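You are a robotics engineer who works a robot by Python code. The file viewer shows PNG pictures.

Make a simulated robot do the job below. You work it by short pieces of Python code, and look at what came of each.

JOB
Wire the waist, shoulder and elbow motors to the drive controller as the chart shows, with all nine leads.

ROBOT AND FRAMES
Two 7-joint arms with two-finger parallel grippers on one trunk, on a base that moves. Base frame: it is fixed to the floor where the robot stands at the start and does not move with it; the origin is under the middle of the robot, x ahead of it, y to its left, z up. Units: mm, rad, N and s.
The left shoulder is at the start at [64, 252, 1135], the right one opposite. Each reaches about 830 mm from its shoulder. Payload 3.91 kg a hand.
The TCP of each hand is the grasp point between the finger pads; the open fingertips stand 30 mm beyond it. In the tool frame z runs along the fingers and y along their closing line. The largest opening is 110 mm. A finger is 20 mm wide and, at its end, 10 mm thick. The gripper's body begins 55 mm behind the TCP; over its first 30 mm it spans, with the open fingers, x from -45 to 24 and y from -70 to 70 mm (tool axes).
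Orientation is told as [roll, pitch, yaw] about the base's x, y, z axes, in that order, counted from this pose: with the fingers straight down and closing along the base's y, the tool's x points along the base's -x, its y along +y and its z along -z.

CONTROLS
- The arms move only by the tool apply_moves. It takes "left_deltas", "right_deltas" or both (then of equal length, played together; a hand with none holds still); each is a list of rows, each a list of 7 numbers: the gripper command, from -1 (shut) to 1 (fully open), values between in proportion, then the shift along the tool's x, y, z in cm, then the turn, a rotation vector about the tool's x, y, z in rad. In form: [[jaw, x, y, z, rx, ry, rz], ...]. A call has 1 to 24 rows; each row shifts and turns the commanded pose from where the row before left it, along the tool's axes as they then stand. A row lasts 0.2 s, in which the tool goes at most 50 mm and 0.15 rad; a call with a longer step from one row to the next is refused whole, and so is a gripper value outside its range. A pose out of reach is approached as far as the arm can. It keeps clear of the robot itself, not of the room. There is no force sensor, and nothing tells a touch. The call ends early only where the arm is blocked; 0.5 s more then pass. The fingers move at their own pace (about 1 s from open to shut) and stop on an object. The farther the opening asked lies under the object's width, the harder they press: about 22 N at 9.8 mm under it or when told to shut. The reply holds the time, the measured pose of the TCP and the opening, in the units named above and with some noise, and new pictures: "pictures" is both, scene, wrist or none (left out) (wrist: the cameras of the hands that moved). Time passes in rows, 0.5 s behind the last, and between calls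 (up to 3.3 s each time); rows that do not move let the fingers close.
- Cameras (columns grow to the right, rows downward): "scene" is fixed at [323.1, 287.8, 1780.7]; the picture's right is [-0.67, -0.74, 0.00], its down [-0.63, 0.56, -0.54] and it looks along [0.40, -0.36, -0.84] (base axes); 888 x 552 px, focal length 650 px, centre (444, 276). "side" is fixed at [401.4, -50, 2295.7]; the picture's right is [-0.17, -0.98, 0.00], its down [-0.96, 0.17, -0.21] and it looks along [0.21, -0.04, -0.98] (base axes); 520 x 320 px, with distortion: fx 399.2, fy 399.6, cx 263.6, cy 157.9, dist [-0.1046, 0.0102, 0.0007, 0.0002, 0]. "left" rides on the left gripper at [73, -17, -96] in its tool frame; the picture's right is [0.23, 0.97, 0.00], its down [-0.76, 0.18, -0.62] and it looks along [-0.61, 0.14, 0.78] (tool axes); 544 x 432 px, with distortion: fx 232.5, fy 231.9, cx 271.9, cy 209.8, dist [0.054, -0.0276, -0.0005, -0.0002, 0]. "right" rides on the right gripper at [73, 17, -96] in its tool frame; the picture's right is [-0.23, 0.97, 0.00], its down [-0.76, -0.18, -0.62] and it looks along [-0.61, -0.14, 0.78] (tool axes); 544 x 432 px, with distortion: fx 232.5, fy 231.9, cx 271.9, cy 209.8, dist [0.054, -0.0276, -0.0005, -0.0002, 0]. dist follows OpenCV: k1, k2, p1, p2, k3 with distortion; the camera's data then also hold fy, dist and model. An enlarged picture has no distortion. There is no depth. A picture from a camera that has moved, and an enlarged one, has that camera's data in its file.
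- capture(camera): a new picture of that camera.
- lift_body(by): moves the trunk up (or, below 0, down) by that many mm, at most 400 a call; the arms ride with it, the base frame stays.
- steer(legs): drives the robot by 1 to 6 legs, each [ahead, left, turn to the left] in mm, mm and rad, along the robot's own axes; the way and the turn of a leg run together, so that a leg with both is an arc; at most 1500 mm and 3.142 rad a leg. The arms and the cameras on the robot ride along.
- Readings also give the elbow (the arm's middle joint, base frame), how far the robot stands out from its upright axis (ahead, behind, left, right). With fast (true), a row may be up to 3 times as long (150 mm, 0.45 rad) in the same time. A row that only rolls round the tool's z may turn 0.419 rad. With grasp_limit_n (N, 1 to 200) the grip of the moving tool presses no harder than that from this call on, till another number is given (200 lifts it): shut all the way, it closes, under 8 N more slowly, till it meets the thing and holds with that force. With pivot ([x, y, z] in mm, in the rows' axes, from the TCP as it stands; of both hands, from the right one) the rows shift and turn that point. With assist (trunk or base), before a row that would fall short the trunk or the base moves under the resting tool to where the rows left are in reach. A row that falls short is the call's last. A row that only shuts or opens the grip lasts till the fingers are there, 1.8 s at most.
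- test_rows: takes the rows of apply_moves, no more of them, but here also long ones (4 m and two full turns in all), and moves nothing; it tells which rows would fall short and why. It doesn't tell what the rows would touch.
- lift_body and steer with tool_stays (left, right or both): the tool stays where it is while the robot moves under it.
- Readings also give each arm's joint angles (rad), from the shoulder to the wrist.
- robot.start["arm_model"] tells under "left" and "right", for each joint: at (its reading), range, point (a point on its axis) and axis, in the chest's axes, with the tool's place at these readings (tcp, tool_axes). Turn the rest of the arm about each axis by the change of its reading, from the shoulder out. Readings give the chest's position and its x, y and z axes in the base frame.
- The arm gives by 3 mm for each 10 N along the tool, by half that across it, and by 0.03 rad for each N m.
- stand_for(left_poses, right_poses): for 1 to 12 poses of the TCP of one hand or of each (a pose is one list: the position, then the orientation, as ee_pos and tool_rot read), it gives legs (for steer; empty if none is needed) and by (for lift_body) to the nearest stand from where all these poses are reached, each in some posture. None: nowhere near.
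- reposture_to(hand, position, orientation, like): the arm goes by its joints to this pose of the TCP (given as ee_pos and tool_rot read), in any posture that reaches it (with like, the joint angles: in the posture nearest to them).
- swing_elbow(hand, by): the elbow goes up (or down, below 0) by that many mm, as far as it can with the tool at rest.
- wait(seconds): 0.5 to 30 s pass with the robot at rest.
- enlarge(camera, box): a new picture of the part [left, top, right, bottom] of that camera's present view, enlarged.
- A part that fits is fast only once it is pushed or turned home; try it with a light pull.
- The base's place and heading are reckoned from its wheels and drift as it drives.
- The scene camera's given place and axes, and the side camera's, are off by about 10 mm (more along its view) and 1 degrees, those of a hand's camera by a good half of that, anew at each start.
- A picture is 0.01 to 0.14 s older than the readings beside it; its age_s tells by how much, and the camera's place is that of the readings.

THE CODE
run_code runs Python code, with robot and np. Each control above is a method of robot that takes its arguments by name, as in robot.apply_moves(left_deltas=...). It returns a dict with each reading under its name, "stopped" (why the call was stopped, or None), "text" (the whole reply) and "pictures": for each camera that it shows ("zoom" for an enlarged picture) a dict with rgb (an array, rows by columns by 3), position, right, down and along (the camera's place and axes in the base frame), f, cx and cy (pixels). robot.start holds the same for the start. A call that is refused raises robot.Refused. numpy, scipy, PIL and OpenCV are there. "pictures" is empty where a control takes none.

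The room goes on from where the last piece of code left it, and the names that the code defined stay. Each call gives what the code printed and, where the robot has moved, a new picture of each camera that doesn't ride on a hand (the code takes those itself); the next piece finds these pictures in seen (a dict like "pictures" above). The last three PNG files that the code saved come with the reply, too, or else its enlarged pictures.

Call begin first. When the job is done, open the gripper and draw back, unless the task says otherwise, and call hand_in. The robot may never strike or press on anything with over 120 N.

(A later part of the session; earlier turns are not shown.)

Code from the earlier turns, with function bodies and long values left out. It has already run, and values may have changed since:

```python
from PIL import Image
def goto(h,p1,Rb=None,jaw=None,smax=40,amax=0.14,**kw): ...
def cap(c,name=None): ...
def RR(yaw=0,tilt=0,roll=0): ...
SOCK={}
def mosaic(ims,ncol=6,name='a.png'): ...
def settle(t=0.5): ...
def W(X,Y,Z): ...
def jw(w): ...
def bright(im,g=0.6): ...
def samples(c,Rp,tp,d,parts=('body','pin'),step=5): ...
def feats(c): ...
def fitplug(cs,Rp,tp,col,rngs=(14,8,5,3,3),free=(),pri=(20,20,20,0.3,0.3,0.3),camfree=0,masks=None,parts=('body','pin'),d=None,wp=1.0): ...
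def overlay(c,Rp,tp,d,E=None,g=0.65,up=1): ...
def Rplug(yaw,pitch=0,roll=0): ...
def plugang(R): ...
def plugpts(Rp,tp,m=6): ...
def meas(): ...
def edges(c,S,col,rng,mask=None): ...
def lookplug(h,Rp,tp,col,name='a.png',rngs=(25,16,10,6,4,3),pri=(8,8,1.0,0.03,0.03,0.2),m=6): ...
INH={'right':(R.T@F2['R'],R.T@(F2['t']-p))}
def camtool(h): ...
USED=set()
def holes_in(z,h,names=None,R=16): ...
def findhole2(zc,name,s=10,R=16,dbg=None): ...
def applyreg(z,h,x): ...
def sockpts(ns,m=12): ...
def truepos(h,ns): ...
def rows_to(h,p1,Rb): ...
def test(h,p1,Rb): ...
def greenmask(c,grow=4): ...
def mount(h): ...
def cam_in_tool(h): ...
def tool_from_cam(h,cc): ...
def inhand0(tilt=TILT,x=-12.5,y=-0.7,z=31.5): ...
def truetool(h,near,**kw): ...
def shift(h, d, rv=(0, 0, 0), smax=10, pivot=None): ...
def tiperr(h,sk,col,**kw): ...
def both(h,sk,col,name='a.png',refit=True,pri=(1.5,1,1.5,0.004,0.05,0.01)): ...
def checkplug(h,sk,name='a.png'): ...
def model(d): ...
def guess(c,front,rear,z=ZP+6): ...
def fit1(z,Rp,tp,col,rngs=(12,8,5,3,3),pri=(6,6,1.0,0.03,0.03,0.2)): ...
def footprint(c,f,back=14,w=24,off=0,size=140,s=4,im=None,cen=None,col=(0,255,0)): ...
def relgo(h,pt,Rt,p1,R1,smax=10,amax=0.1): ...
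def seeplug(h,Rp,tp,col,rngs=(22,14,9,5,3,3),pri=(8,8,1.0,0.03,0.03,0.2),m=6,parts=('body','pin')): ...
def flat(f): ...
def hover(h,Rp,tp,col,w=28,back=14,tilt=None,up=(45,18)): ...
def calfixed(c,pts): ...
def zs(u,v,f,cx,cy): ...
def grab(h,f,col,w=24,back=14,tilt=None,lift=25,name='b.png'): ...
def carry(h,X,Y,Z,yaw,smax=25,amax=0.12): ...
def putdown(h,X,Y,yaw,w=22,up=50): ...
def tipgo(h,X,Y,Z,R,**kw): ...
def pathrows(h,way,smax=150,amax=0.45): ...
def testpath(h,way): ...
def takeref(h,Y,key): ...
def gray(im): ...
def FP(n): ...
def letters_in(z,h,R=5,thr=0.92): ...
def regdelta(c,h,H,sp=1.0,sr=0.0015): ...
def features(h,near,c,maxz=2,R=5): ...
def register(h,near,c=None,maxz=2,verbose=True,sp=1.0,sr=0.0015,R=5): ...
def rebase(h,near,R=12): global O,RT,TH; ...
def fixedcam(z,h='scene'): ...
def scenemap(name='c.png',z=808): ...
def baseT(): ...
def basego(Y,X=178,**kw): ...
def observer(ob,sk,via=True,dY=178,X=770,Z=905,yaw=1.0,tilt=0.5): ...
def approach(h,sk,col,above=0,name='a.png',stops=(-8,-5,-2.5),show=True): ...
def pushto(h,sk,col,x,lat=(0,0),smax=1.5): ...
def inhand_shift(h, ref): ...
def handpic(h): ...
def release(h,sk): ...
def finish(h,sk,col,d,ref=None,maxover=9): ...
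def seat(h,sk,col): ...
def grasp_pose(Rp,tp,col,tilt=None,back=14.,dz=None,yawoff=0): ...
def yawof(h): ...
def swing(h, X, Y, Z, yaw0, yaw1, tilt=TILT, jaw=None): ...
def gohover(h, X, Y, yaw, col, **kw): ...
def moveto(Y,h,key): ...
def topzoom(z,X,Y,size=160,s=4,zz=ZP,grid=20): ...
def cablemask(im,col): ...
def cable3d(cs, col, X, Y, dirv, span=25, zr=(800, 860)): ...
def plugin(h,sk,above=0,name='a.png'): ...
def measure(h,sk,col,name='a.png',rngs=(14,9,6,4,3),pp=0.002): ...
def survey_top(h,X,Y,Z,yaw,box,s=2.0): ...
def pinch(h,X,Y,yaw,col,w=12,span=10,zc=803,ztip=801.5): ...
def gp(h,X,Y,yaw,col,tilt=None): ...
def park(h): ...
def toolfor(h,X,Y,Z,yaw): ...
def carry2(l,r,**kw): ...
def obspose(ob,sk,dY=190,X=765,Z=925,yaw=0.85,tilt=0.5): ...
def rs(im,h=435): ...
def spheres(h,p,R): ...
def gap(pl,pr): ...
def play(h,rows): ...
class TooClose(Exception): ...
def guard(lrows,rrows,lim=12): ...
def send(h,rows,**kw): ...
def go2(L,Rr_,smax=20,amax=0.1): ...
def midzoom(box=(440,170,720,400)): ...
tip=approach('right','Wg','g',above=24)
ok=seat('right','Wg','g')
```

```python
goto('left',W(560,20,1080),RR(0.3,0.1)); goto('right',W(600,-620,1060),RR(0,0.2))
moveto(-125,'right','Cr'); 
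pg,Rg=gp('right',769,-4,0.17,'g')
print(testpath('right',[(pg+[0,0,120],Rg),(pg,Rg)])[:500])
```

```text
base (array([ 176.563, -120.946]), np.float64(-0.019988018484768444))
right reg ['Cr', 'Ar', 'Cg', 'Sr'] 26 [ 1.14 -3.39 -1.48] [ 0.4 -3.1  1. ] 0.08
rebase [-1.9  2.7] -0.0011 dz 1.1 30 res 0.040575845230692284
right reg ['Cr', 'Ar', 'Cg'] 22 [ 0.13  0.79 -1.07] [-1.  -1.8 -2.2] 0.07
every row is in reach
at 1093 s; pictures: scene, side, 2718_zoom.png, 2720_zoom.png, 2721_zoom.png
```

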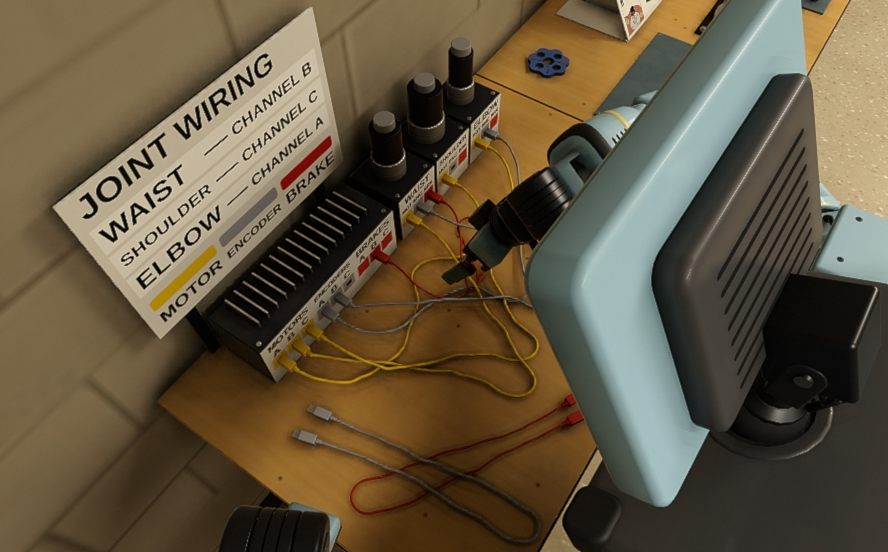

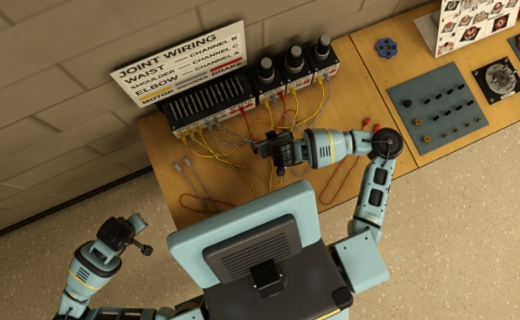

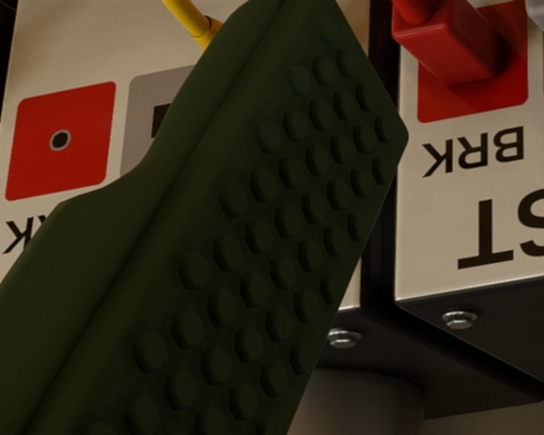

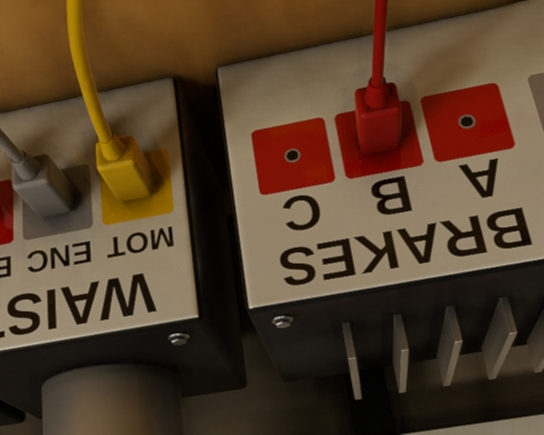

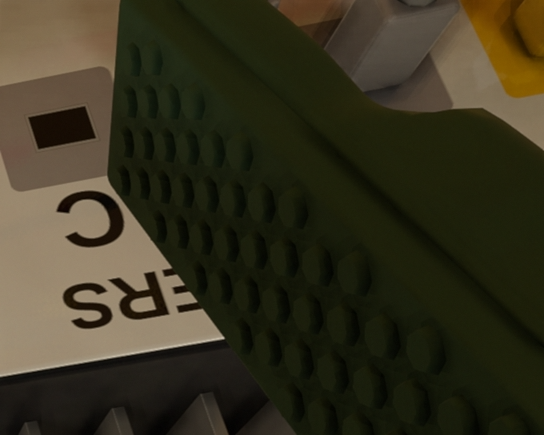

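```python
f=gohover('right',769,-4,0.17,'g')
```

```text
plug [778.   -1.2 806.1] [ 0.185 -0.015  0.005] 0.23 0.88 163
plug [778.1  -0.5 805.5] [0.182 0.019 0.003] 0.2 0.88 147
right T [755.8  -5.4 851.5] roll,tilt,yaw [0.003 0.3   0.185] w 30.6 [1.855, -0.211, -1.644, 0.958, -1.957, 1.278, -2.107] t 1098.4
at 1098 s; pictures: scene, side, a.png
```

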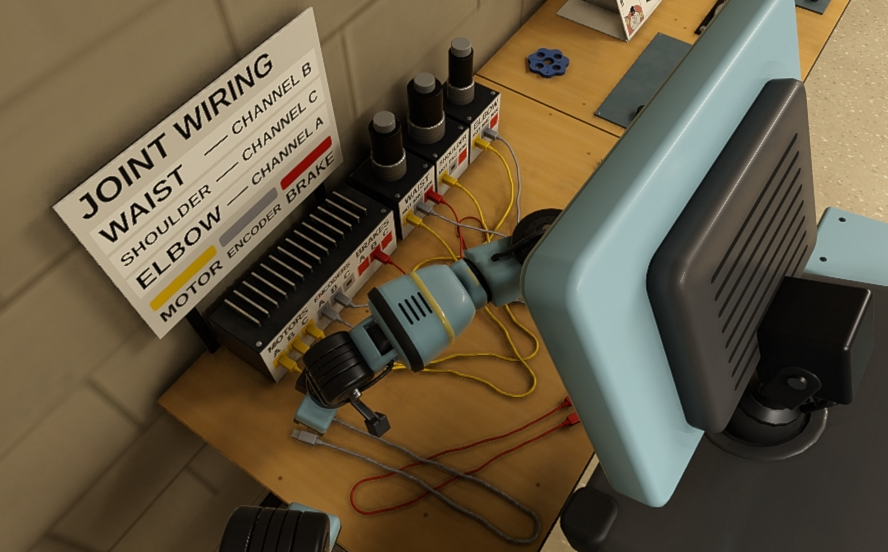

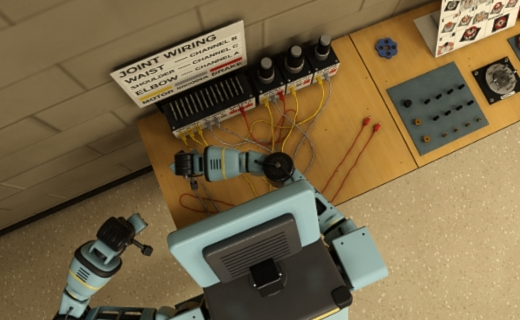

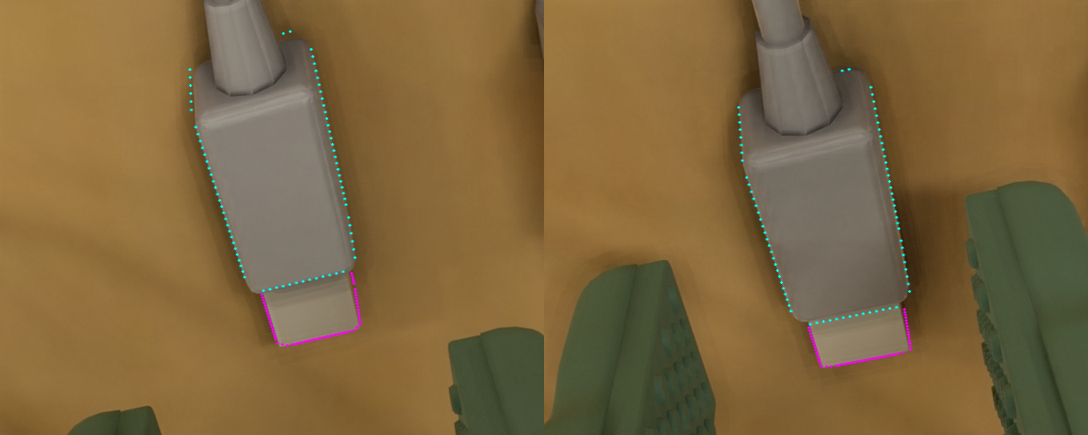

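```python
wd=grab('right',f,'g',w=23,lift=30); print(wd)
if 12.5<wd<16:
    carry('right',755,-40,900,0.0,smax=12); carry('right',705,-190,925,-0.3,smax=12); settle()
    scenemap('c.png')
```

```text
right T [755.7  -4.4 835.3] roll,tilt,yaw [0.002 0.3   0.176] w 14.0 [1.827, -0.227, -1.662, 0.923, -1.97, 1.251, -2.107] t 1101.5
14.0
at 1108 s; pictures: scene, side, b.png, c.png
```

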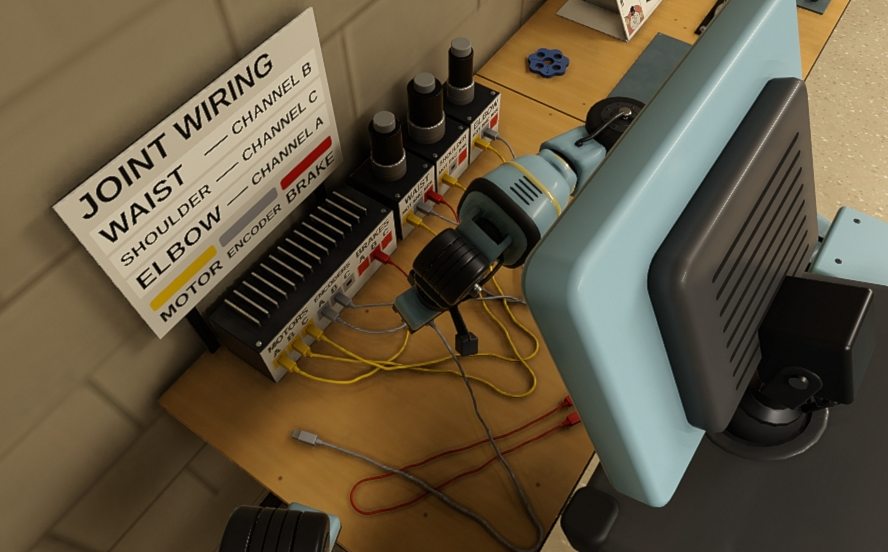

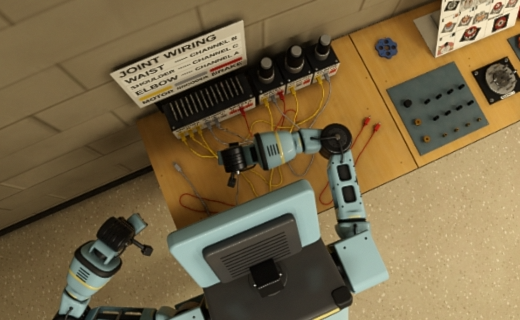

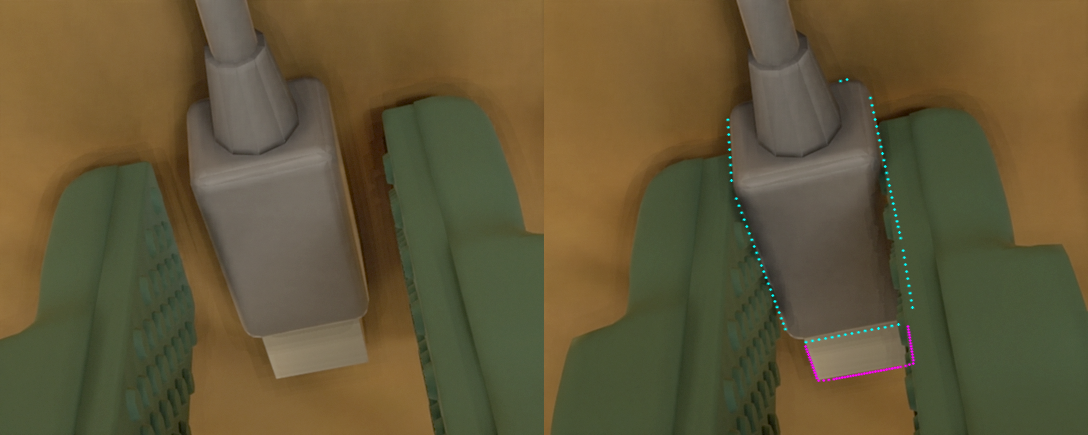

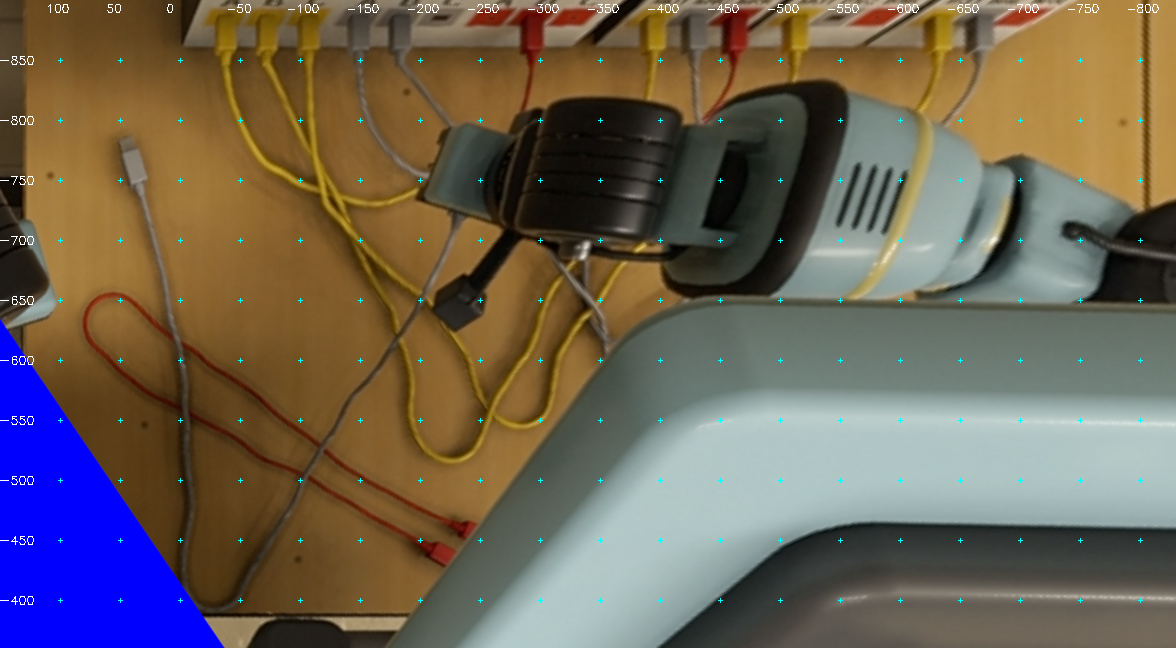

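```python
f=gohover('left',760,39,0.26,'g')
```

```text
plug [771.9  44.5 805.6] [ 0.287  0.005 -0.006] 0.18 0.87 158
plug [774.3  44.1 805.9] [ 0.286 -0.006 -0.019] 0.27 0.93 167
left T [748.7  36.2 849.3] roll,tilt,yaw [0.005 0.303 0.283] w 30.1 [1.78, 0.59, -1.534, 1.682, -2.098, 1.447, -1.707] t 1112.9
at 1113 s; pictures: scene, side, a.png
```

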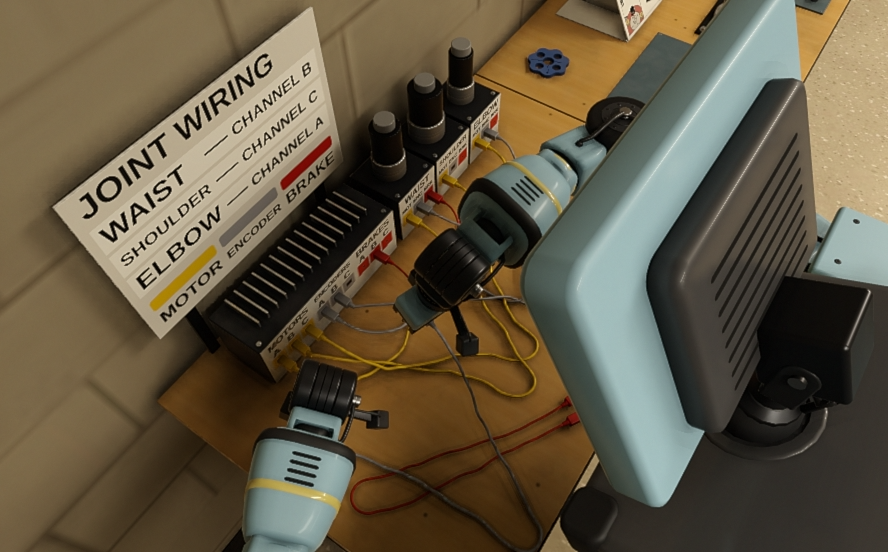

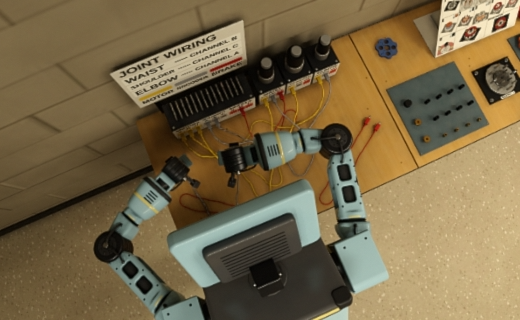

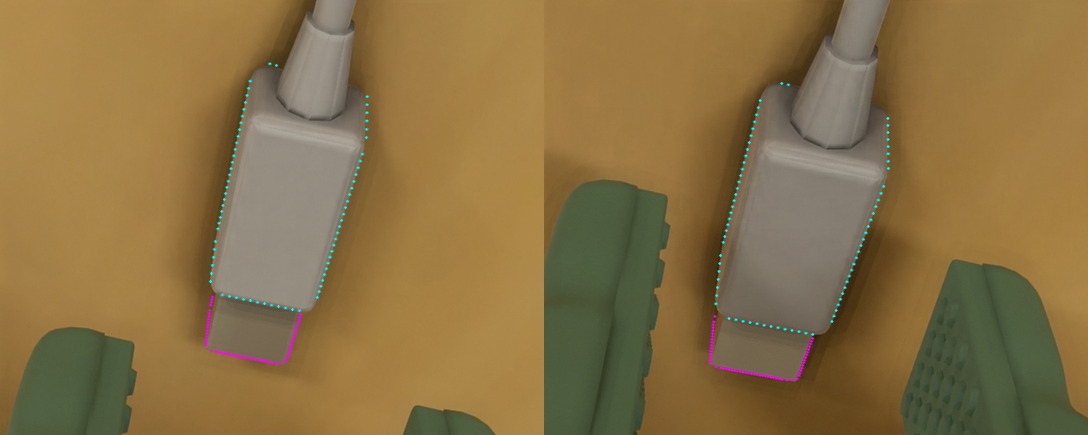

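```python
wd=grab('left',f,'g',w=24,lift=30); print(wd)
if 12.5<wd<16:
    carry('left',745,45,925,0.1,smax=15)
    for h,Y in(('left',45),('right',-190)):
        print(testpath(h,[toolfor(h,690,Y,1040,0),toolfor(h,620,Y,1120,0),toolfor(h,620,Y,1175,0)])[:300])
```

```text
left T [752.7  37.6 832.5] roll,tilt,yaw [-0.002  0.301  0.292] w 14.3 [1.756, 0.585, -1.543, 1.653, -2.115, 1.412, -1.712] t 1116.7
14.3
every row is in reach
every row is in reach
at 1120 s; pictures: scene, side, b.png
```

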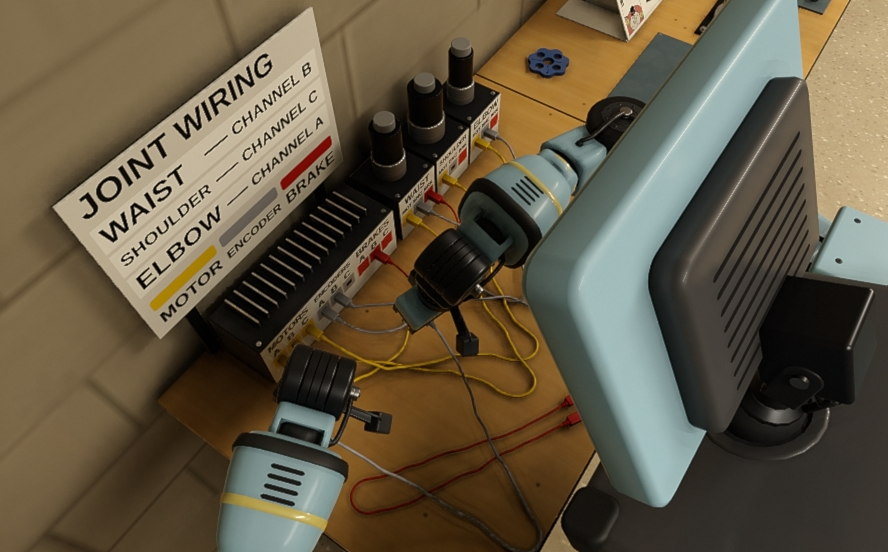

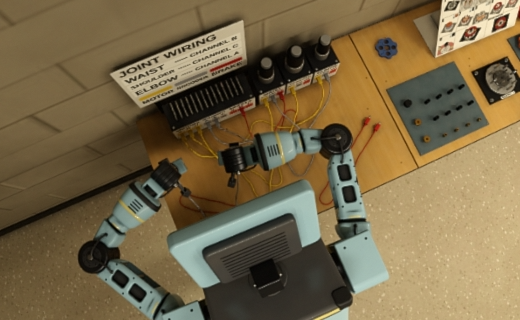

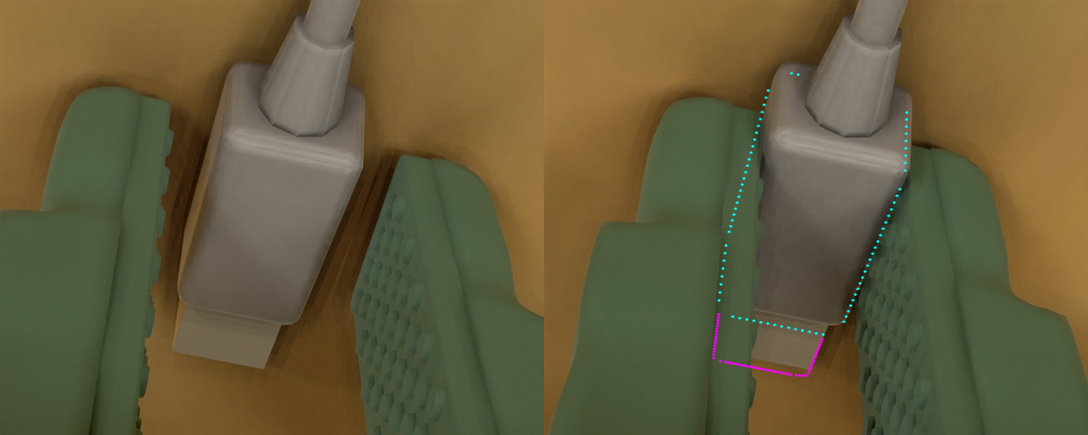

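```python
carry2((690,45,1040,0),(690,-190,1040,0),smax=20)
carry2((620,55,1120,0),(620,-200,1120,0),smax=20)
carry2((620,70,1180,0),(620,-215,1180,0),smax=15); settle()
mosaic([bright(cap('left')['rgb']),bright(cap('right')['rgb'])],2,'a.png')
```

```text
at 1125 s; pictures: scene, side, a.png
```

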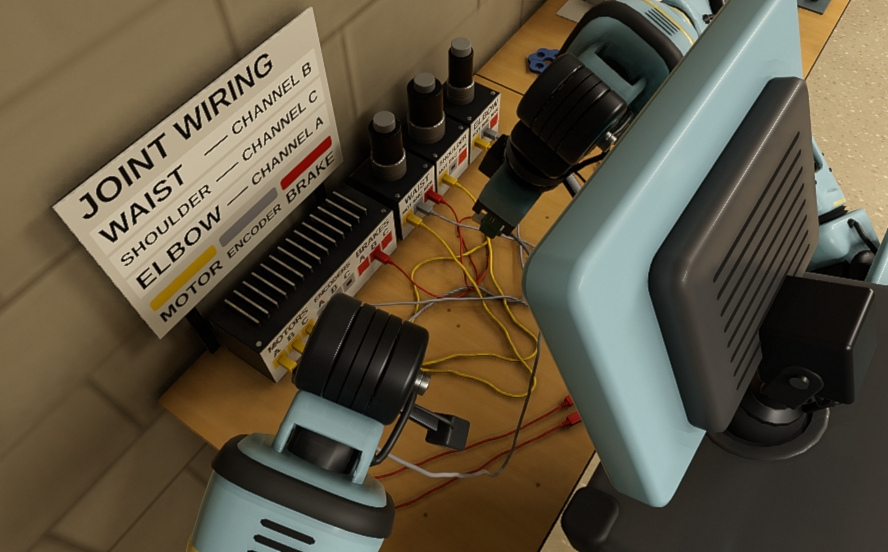

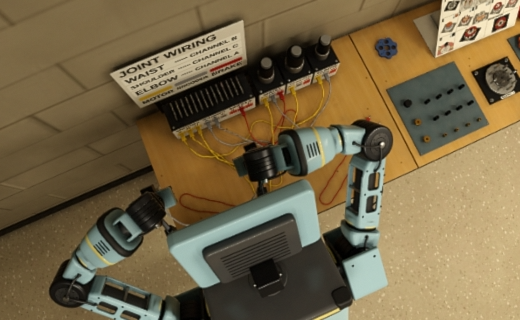

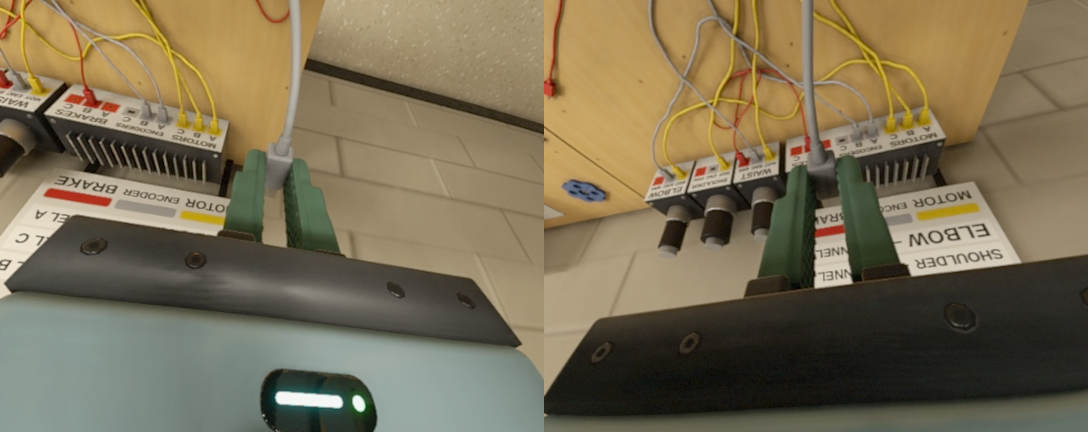

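```python
basego(-372); settle()
carry2((640,-190,1090,0),(640,-480,1090,0),smax=15)
carry2((700,-195,1000,0),(700,-470,1000,0),smax=15)
carry2((745,-199,945,0),(750,-440,950,0),smax=12); settle()
rebase('right',W(*SOCK['Wg']),R=16)
c,x,H=register('right',W(*SOCK['Sg'])); c,x,H=register('left',W(*SOCK['Cg']))
mosaic([bright(cap('left')['rgb']),bright(cap('right')['rgb'])],2,'a.png')
```

```text
base (array([ 177.847, -378.121]), np.float64(-0.02586158740701025))
right reg ['Cr', 'Ar', 'Sg', 'Sr'] 22 [ 0.27  6.81 -0.12] [ 0.1 -4.   3.6] 0.11
rebase [ 1.3 -7.4] -0.0042 dz 0.0 26 res 0.046327741790243786
right reg ['Sg', 'Sr'] 17 [0.44 0.38 0.09] [-0.9 -2.4 -1.1] 0.05
left reg ['Ar', 'Cr'] 14 [ 0.57  0.77 -0.26] [-0.9 -2.8  0.2] 0.09
at 1136 s; pictures: scene, side, a.png
```

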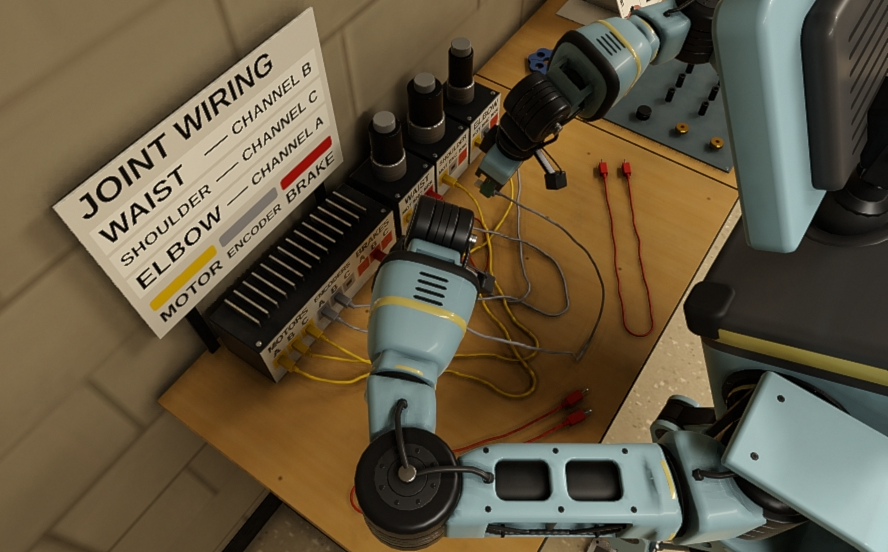

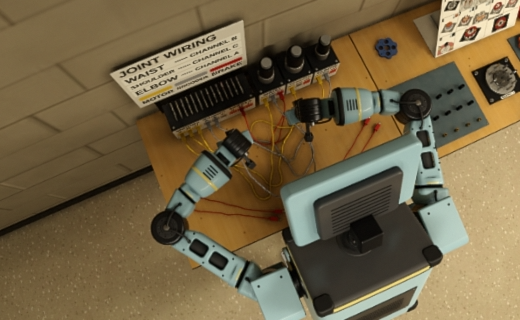

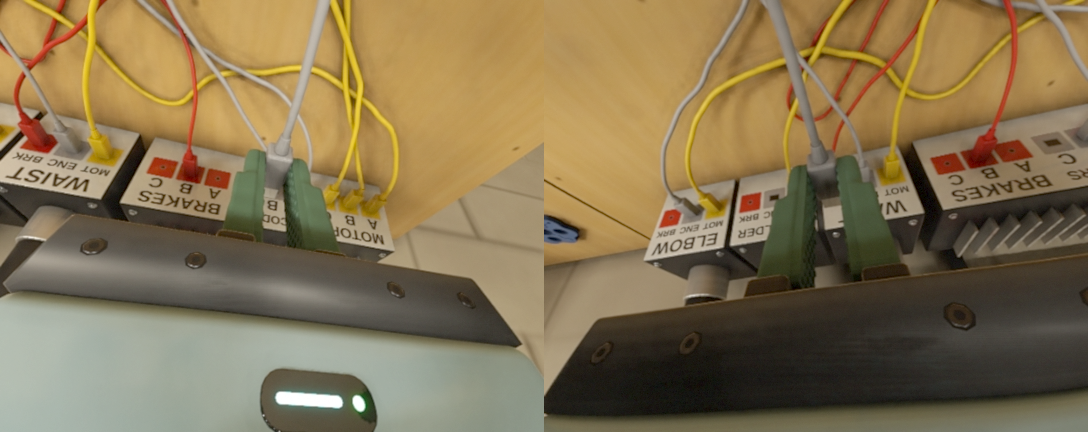

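```python
go2(toolfor('left',800,SOCK['Cg'][1],882,0),obspose('right','Cg',yaw=0.75),smax=12); settle()
INH['left']=measure('left','Cg','g',name='b.png')
tip=approach('left','Cg','g',above=24); print(tip)
```

```text
left reg ['Ar', 'Cr'] 3 [ 0.19 -0.98 -0.08] [-0.5 -1.   0. ] 0.06
right reg ['Cg'] 26 [-0.47  0.82 -0.29] [-1.1 -1.6  0.2] 0.06
in hand [-13.8   -1.1   32.76] -> [-11.92  -1.14  31.69] turn [0.    0.001 0.002] 0.64 0.78 | free turn [0.002 0.005 0.004] tip diff [-0.03  0.06 -0.06]
start [-53.07   1.56  31.79] [ 0.002 -0.002  0.005]
above [-12.7   -1.16  24.09] [-0.003  0.004 -0.004]
-12.0 [-11.68  -0.03   0.69] [ 0.003 -0.002 -0.002]
-8 [-7.82  0.05 -0.51] [ 0.003 -0.003 -0.002]
-5 [-4.77  0.4  -0.64] [ 0.003 -0.002 -0.002]
left reg ['Ar'] 3 [-0.31  0.12 -0.4 ] [-0.5 -0.5  1.8] 0.08
right reg [] 12 [-0.4   0.82 -0.06] [-1.2 -0.2  0.1] 0.04
by holder: tip [-2.75  0.08  0.7 ] [ 0.002 -0.003 -0.003]
by fit:    tip [-2.55  0.2   0.58] [ 0.002  0.006 -0.003] 0.47 0.9
[-2.547  0.198  0.577]
at 1145 s; pictures: scene, side, b.png, a.png
```

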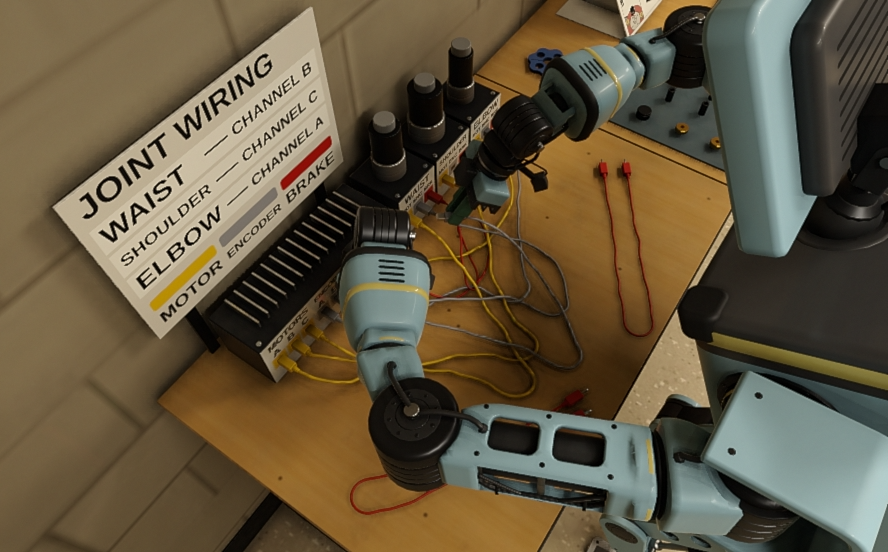

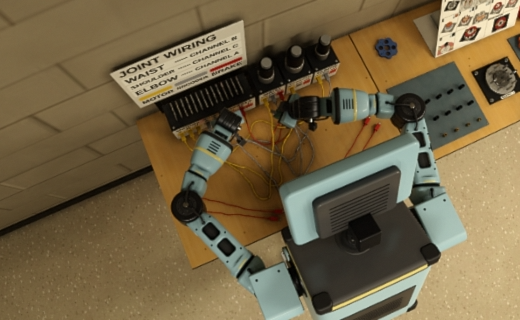

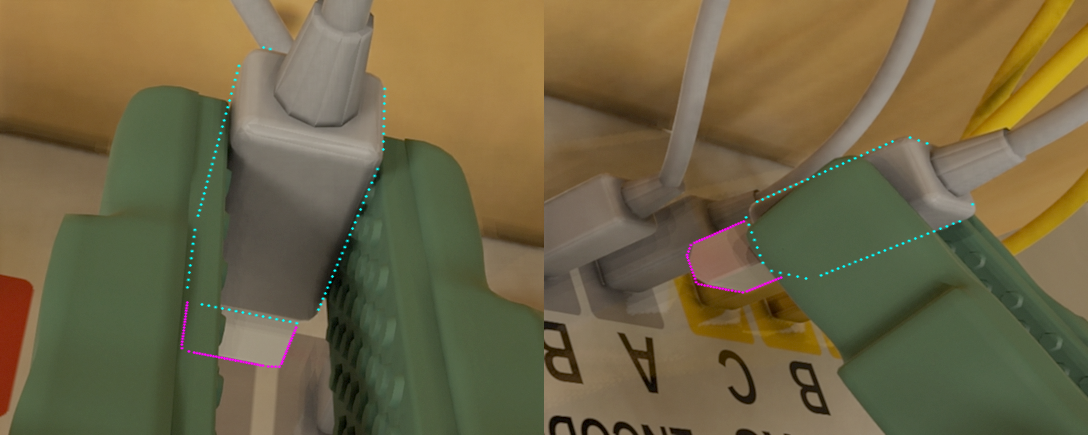

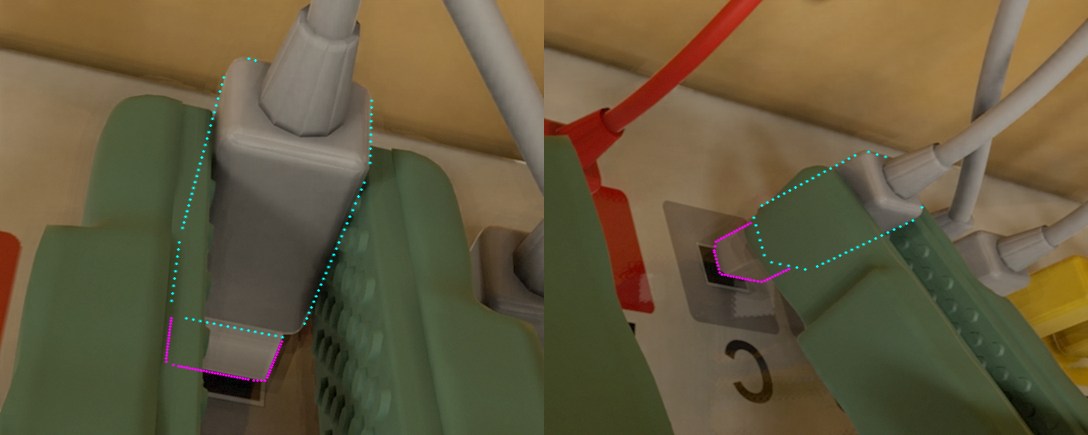

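```python
shift('left',[0,-0.1,-0.35]); settle()
ok=seat('left','Cg','g'); print(ok)
if ok:
    release('left','Cg'); checkplug('right','Cg','c.png')
    carry('right',770,SOCK['Sg'][1],905,0,smax=12)
    observer('left','Sg',dY=190,yaw=0.75,Z=925,X=765)
    carry('right',800,SOCK['Sg'][1],884,0,smax=10); settle()
    INH['right']=measure('right','Sg','g',name='b.png')
```

```text
cmd 4.0 [ 2.96 -0.05  0.05] [ 0.002 -0.002 -0.004] 14.3
slip (array([0., 0.]), 1.0)
cmd 12.6 [ 8.41 -0.02  0.03] [ 0.002  0.009 -0.003] 14.3
cmd 15.6 [12.29 -0.15  0.02] [ 0.003  0.005 -0.002] 14.3
cmd 17.0 [13.11 -0.14  0.02] [ 0.002  0.004 -0.003] 14.3
cmd 18.4 [13.12 -0.14 -0.  ] [0.003 0.009 0.001] 14.3
slip (array([ 0.  , -0.09]), 0.99)
cmd 11.1 [13.07 -0.13  0.13] [-0.001 -0.009 -0.001] 14.3
slip (array([0., 0.]), 0.99)
cmd 13.6 [13.05 -0.12  0.09] [ 0.001 -0.006 -0.   ] 14.3
True
right reg [] 16 [-0.41  0.85 -0.03] [-1.2 -0.3 -0.1] 0.04
Cg offset [ 0.57 -0.03  0.  ] [-0.005 -0.003  0.012] 0.54 0.71
left T [ 764.2 -324.2  922.8] roll,tilt,yaw [-0.005  0.5   -0.746] w 0.0 [1.93, 0.513, -1.564, 1.674, -1.895, 1.082, -2.648] t 1166.7
right reg [] 13 [ 0.41 -0.54  0.38] [-0.8 -0.3 -0.1] 0.04
left reg ['Sg', 'Sr', 'Cr'] 17 [ 0.86  0.95 -1.3 ] [-0.4 -3.2  0.1] 0.07
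in hand [-13.8    0.    32.76] -> [-13.73   0.19  32.86] turn [-0.001 -0.     0.003] 0.51 0.86 | free turn [-0.001 -0.001  0.006] tip diff [0.   0.06 0.01]
at 1168 s; pictures: scene, side, c.png, b.png
```

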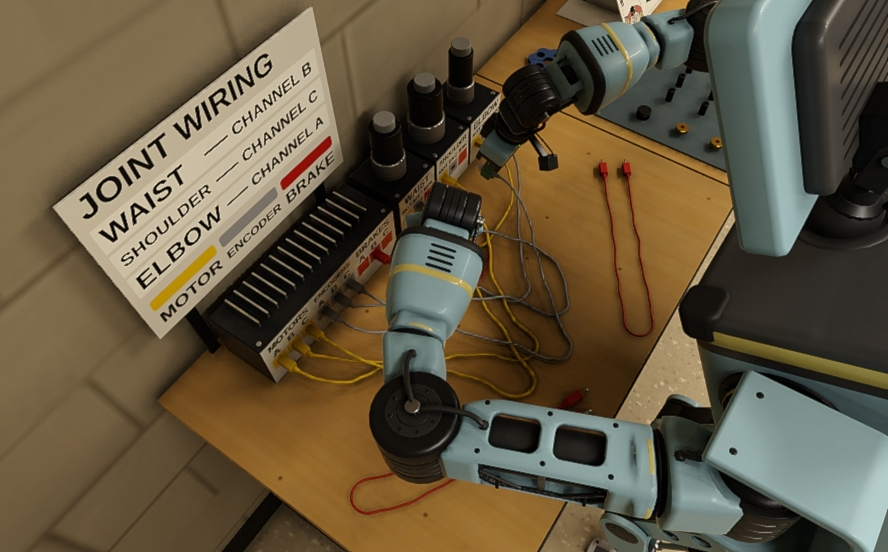

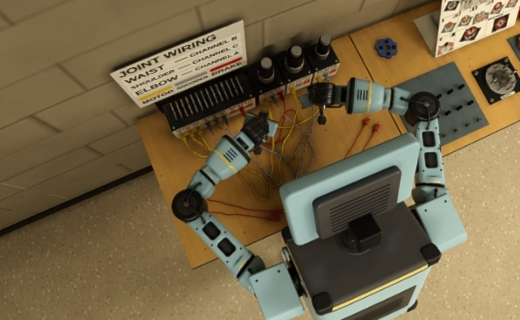

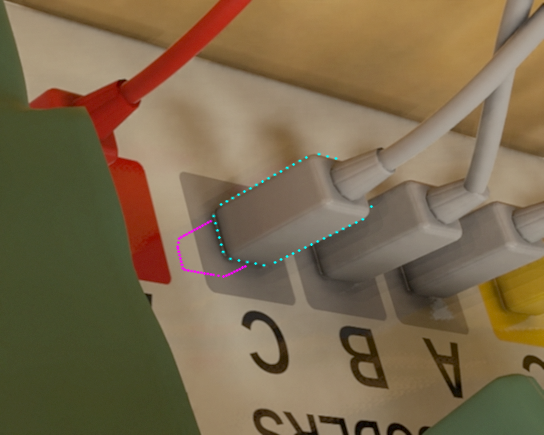

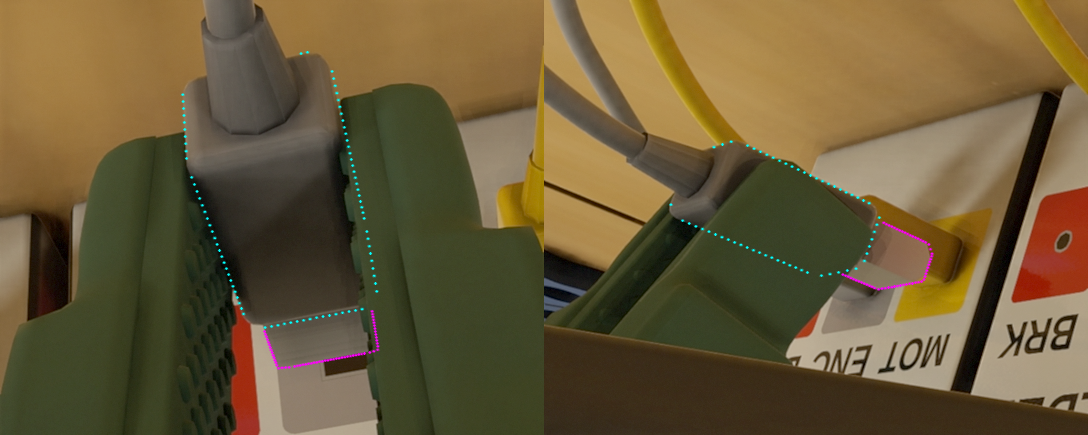

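```python
print(plugin('right','Sg',above=24))
```

```text
start [-51.71  -0.74  34.2 ] [-0.001  0.003 -0.001]
above [-12.82  -0.35  23.79] [-0.001  0.004 -0.002]
-12.0 [-10.46   1.88   1.09] [ 0.004 -0.003  0.007]
-8 [-8.39 -0.96 -0.11] [-0.003  0.005 -0.004]
-5 [-5.75  0.05 -0.28] [-0.002  0.005 -0.002]
right reg [] 6 [-0.12  0.79  1.06] [-0.5 -0.4  0.9] 0.03
left reg ['Cr'] 11 [ 1.16  0.91 -0.78] [-0.8 -0.6 -0.1] 0.06
by holder: tip [-2.74 -0.19 -0.29] [-0.002  0.004 -0.003]
by fit:    tip [-2.2  -0.42 -0.52] [-0.002 -0.036 -0.004] 0.49 0.85
cmd 4.0 [3.21 0.15 0.06] [-0.     0.006 -0.002] 14.0
slip (array([0., 0.]), 1.0)
cmd 12.6 [8.29 0.3  0.13] [-0.006  0.01  -0.003] 14.0
cmd 15.6 [11.89  0.31  0.15] [-0.005  0.006 -0.002] 14.0
cmd 17.0 [12.9   0.32  0.11] [-0.005  0.008 -0.002] 14.0
cmd 18.4 [12.82  0.36  0.18] [-0.005  0.01   0.   ] 14.0
slip (array([0., 0.]), 1.0)
cmd 10.8 [12.85  0.33  0.23] [-0.003 -0.009  0.   ] 14.0
slip (array([0., 0.]), 1.0)
cmd 13.3 [12.96  0.3   0.13] [-0.003 -0.002 -0.001] 14.0
left reg ['Sr', 'Cr'] 14 [ 0.77  0.75 -1.03] [-0.2 -2.1  0.8] 0.07
Sg offset [ 0.37 -0.02  0.04] [-0.006 -0.    -0.006] 0.32 0.72
True
at 1189 s; pictures: scene, side, a.png, b.png
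```

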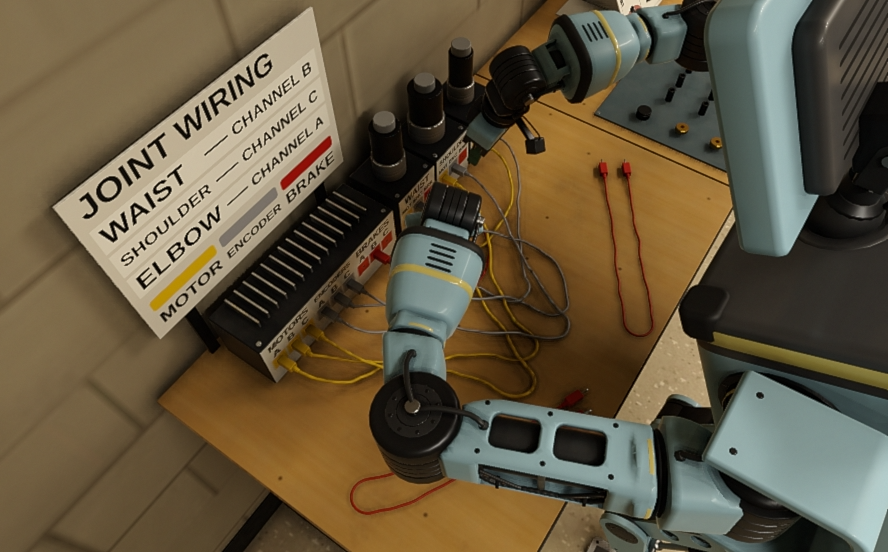

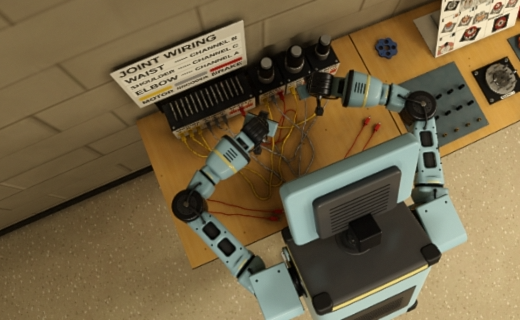

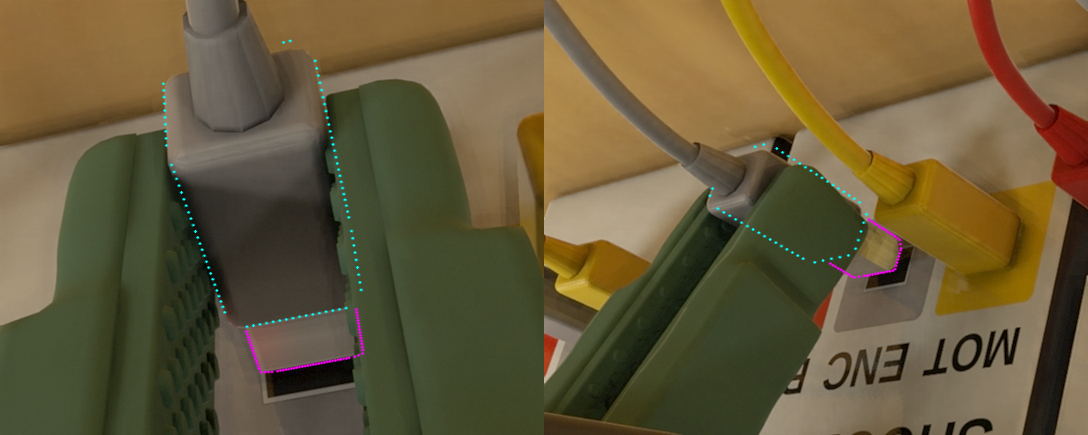

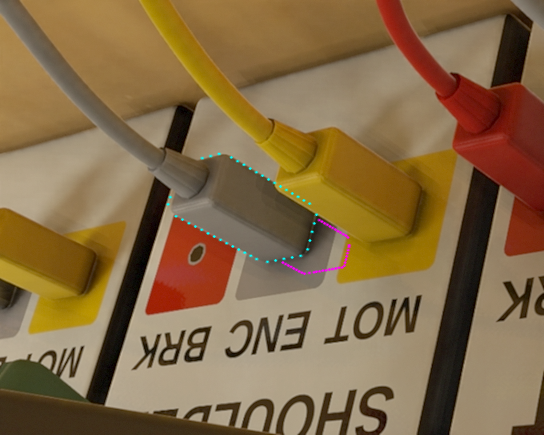

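```python
park('left'); park('right')
goto('left',W(540,150,1090),RR(0.3,0.1)); settle()
scenemap('c.png'); Image.fromarray(midzoom((530,370,620,440))).save('a.png')
```

```text
at 1198 s; pictures: scene, side, c.png, a.png
```

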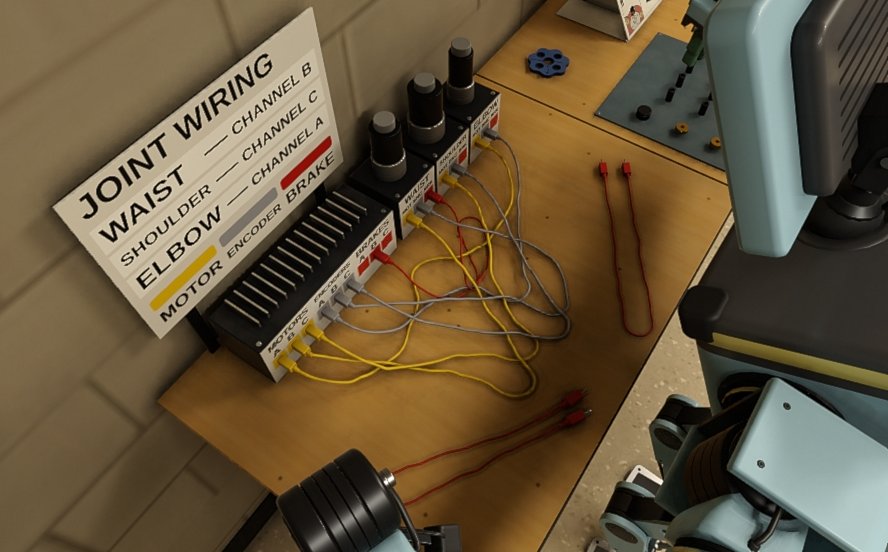

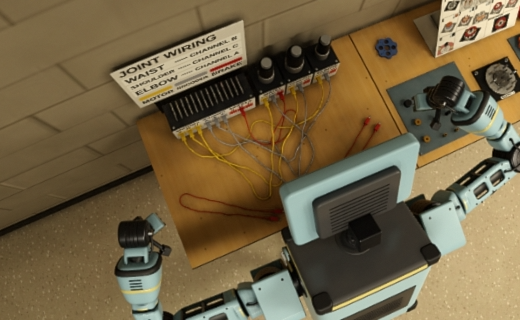

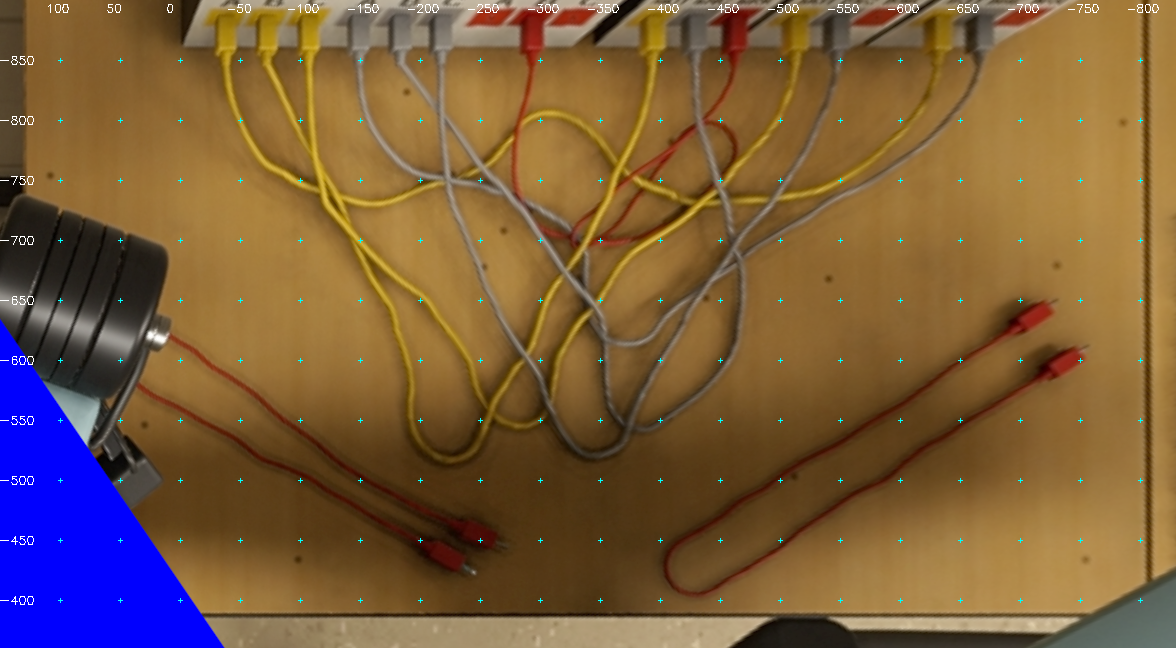

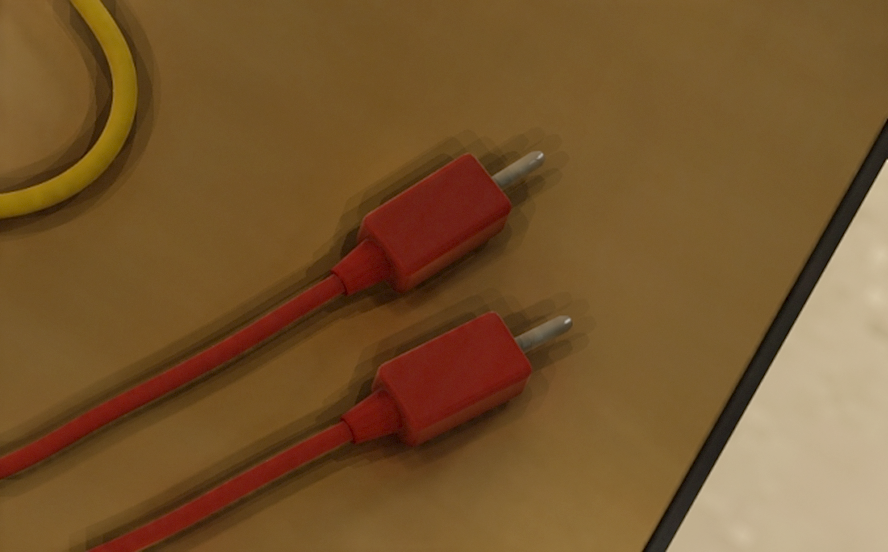

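```python
pg,Rg=gp('right',455,-248,-1.9,'r')
print('R',testpath('right',[(W(520,-400,1000),RR(-1.0,0.3)),(pg+[0,0,120],Rg),(pg,Rg),(W(640,-260,960),RR(-1.3,0.3))])[:400])
pg,Rg=gp('left',438,-221,-2.1,'r')
print('L',testpath('left',[(W(540,0,1000),RR(1.5,0.3)),(W(500,-100,980),RR(3.0,0.3)),(pg+[0,0,120],Rg),(pg,Rg)])[:400])
print(gap((pg,Rg),(W(640,-260,960),RR(-1.3,0.3))),gap((pg+[0,0,120],Rg),(W(640,-260,960),RR(-1.3,0.3))))
```

```text
R right hand would fall short: row 3, 4, 5 (row 3: the arm would meet the robot's body; short by 30.0 mm and 0.157 rad; no clear posture reaches the last pose from here; it does with the base 100.0 mm ahead and 0.0 to the left; it does with the tool turned by [0.087, 0.244, -0.052] rad about the base axes; with assist the robot looks for a place from which the rows are in reach)
L left hand would fall short: row 5, 6 (row 5: joint 4 at its end (1 is at the shoulder); short by 39.0 mm and 0.349 rad; another posture of the arm reaches the last pose; with assist the robot looks for a place from which the rows are in reach)
51.92738136821174 23.23192371720323
at 1198 s; pictures: scene, side
```

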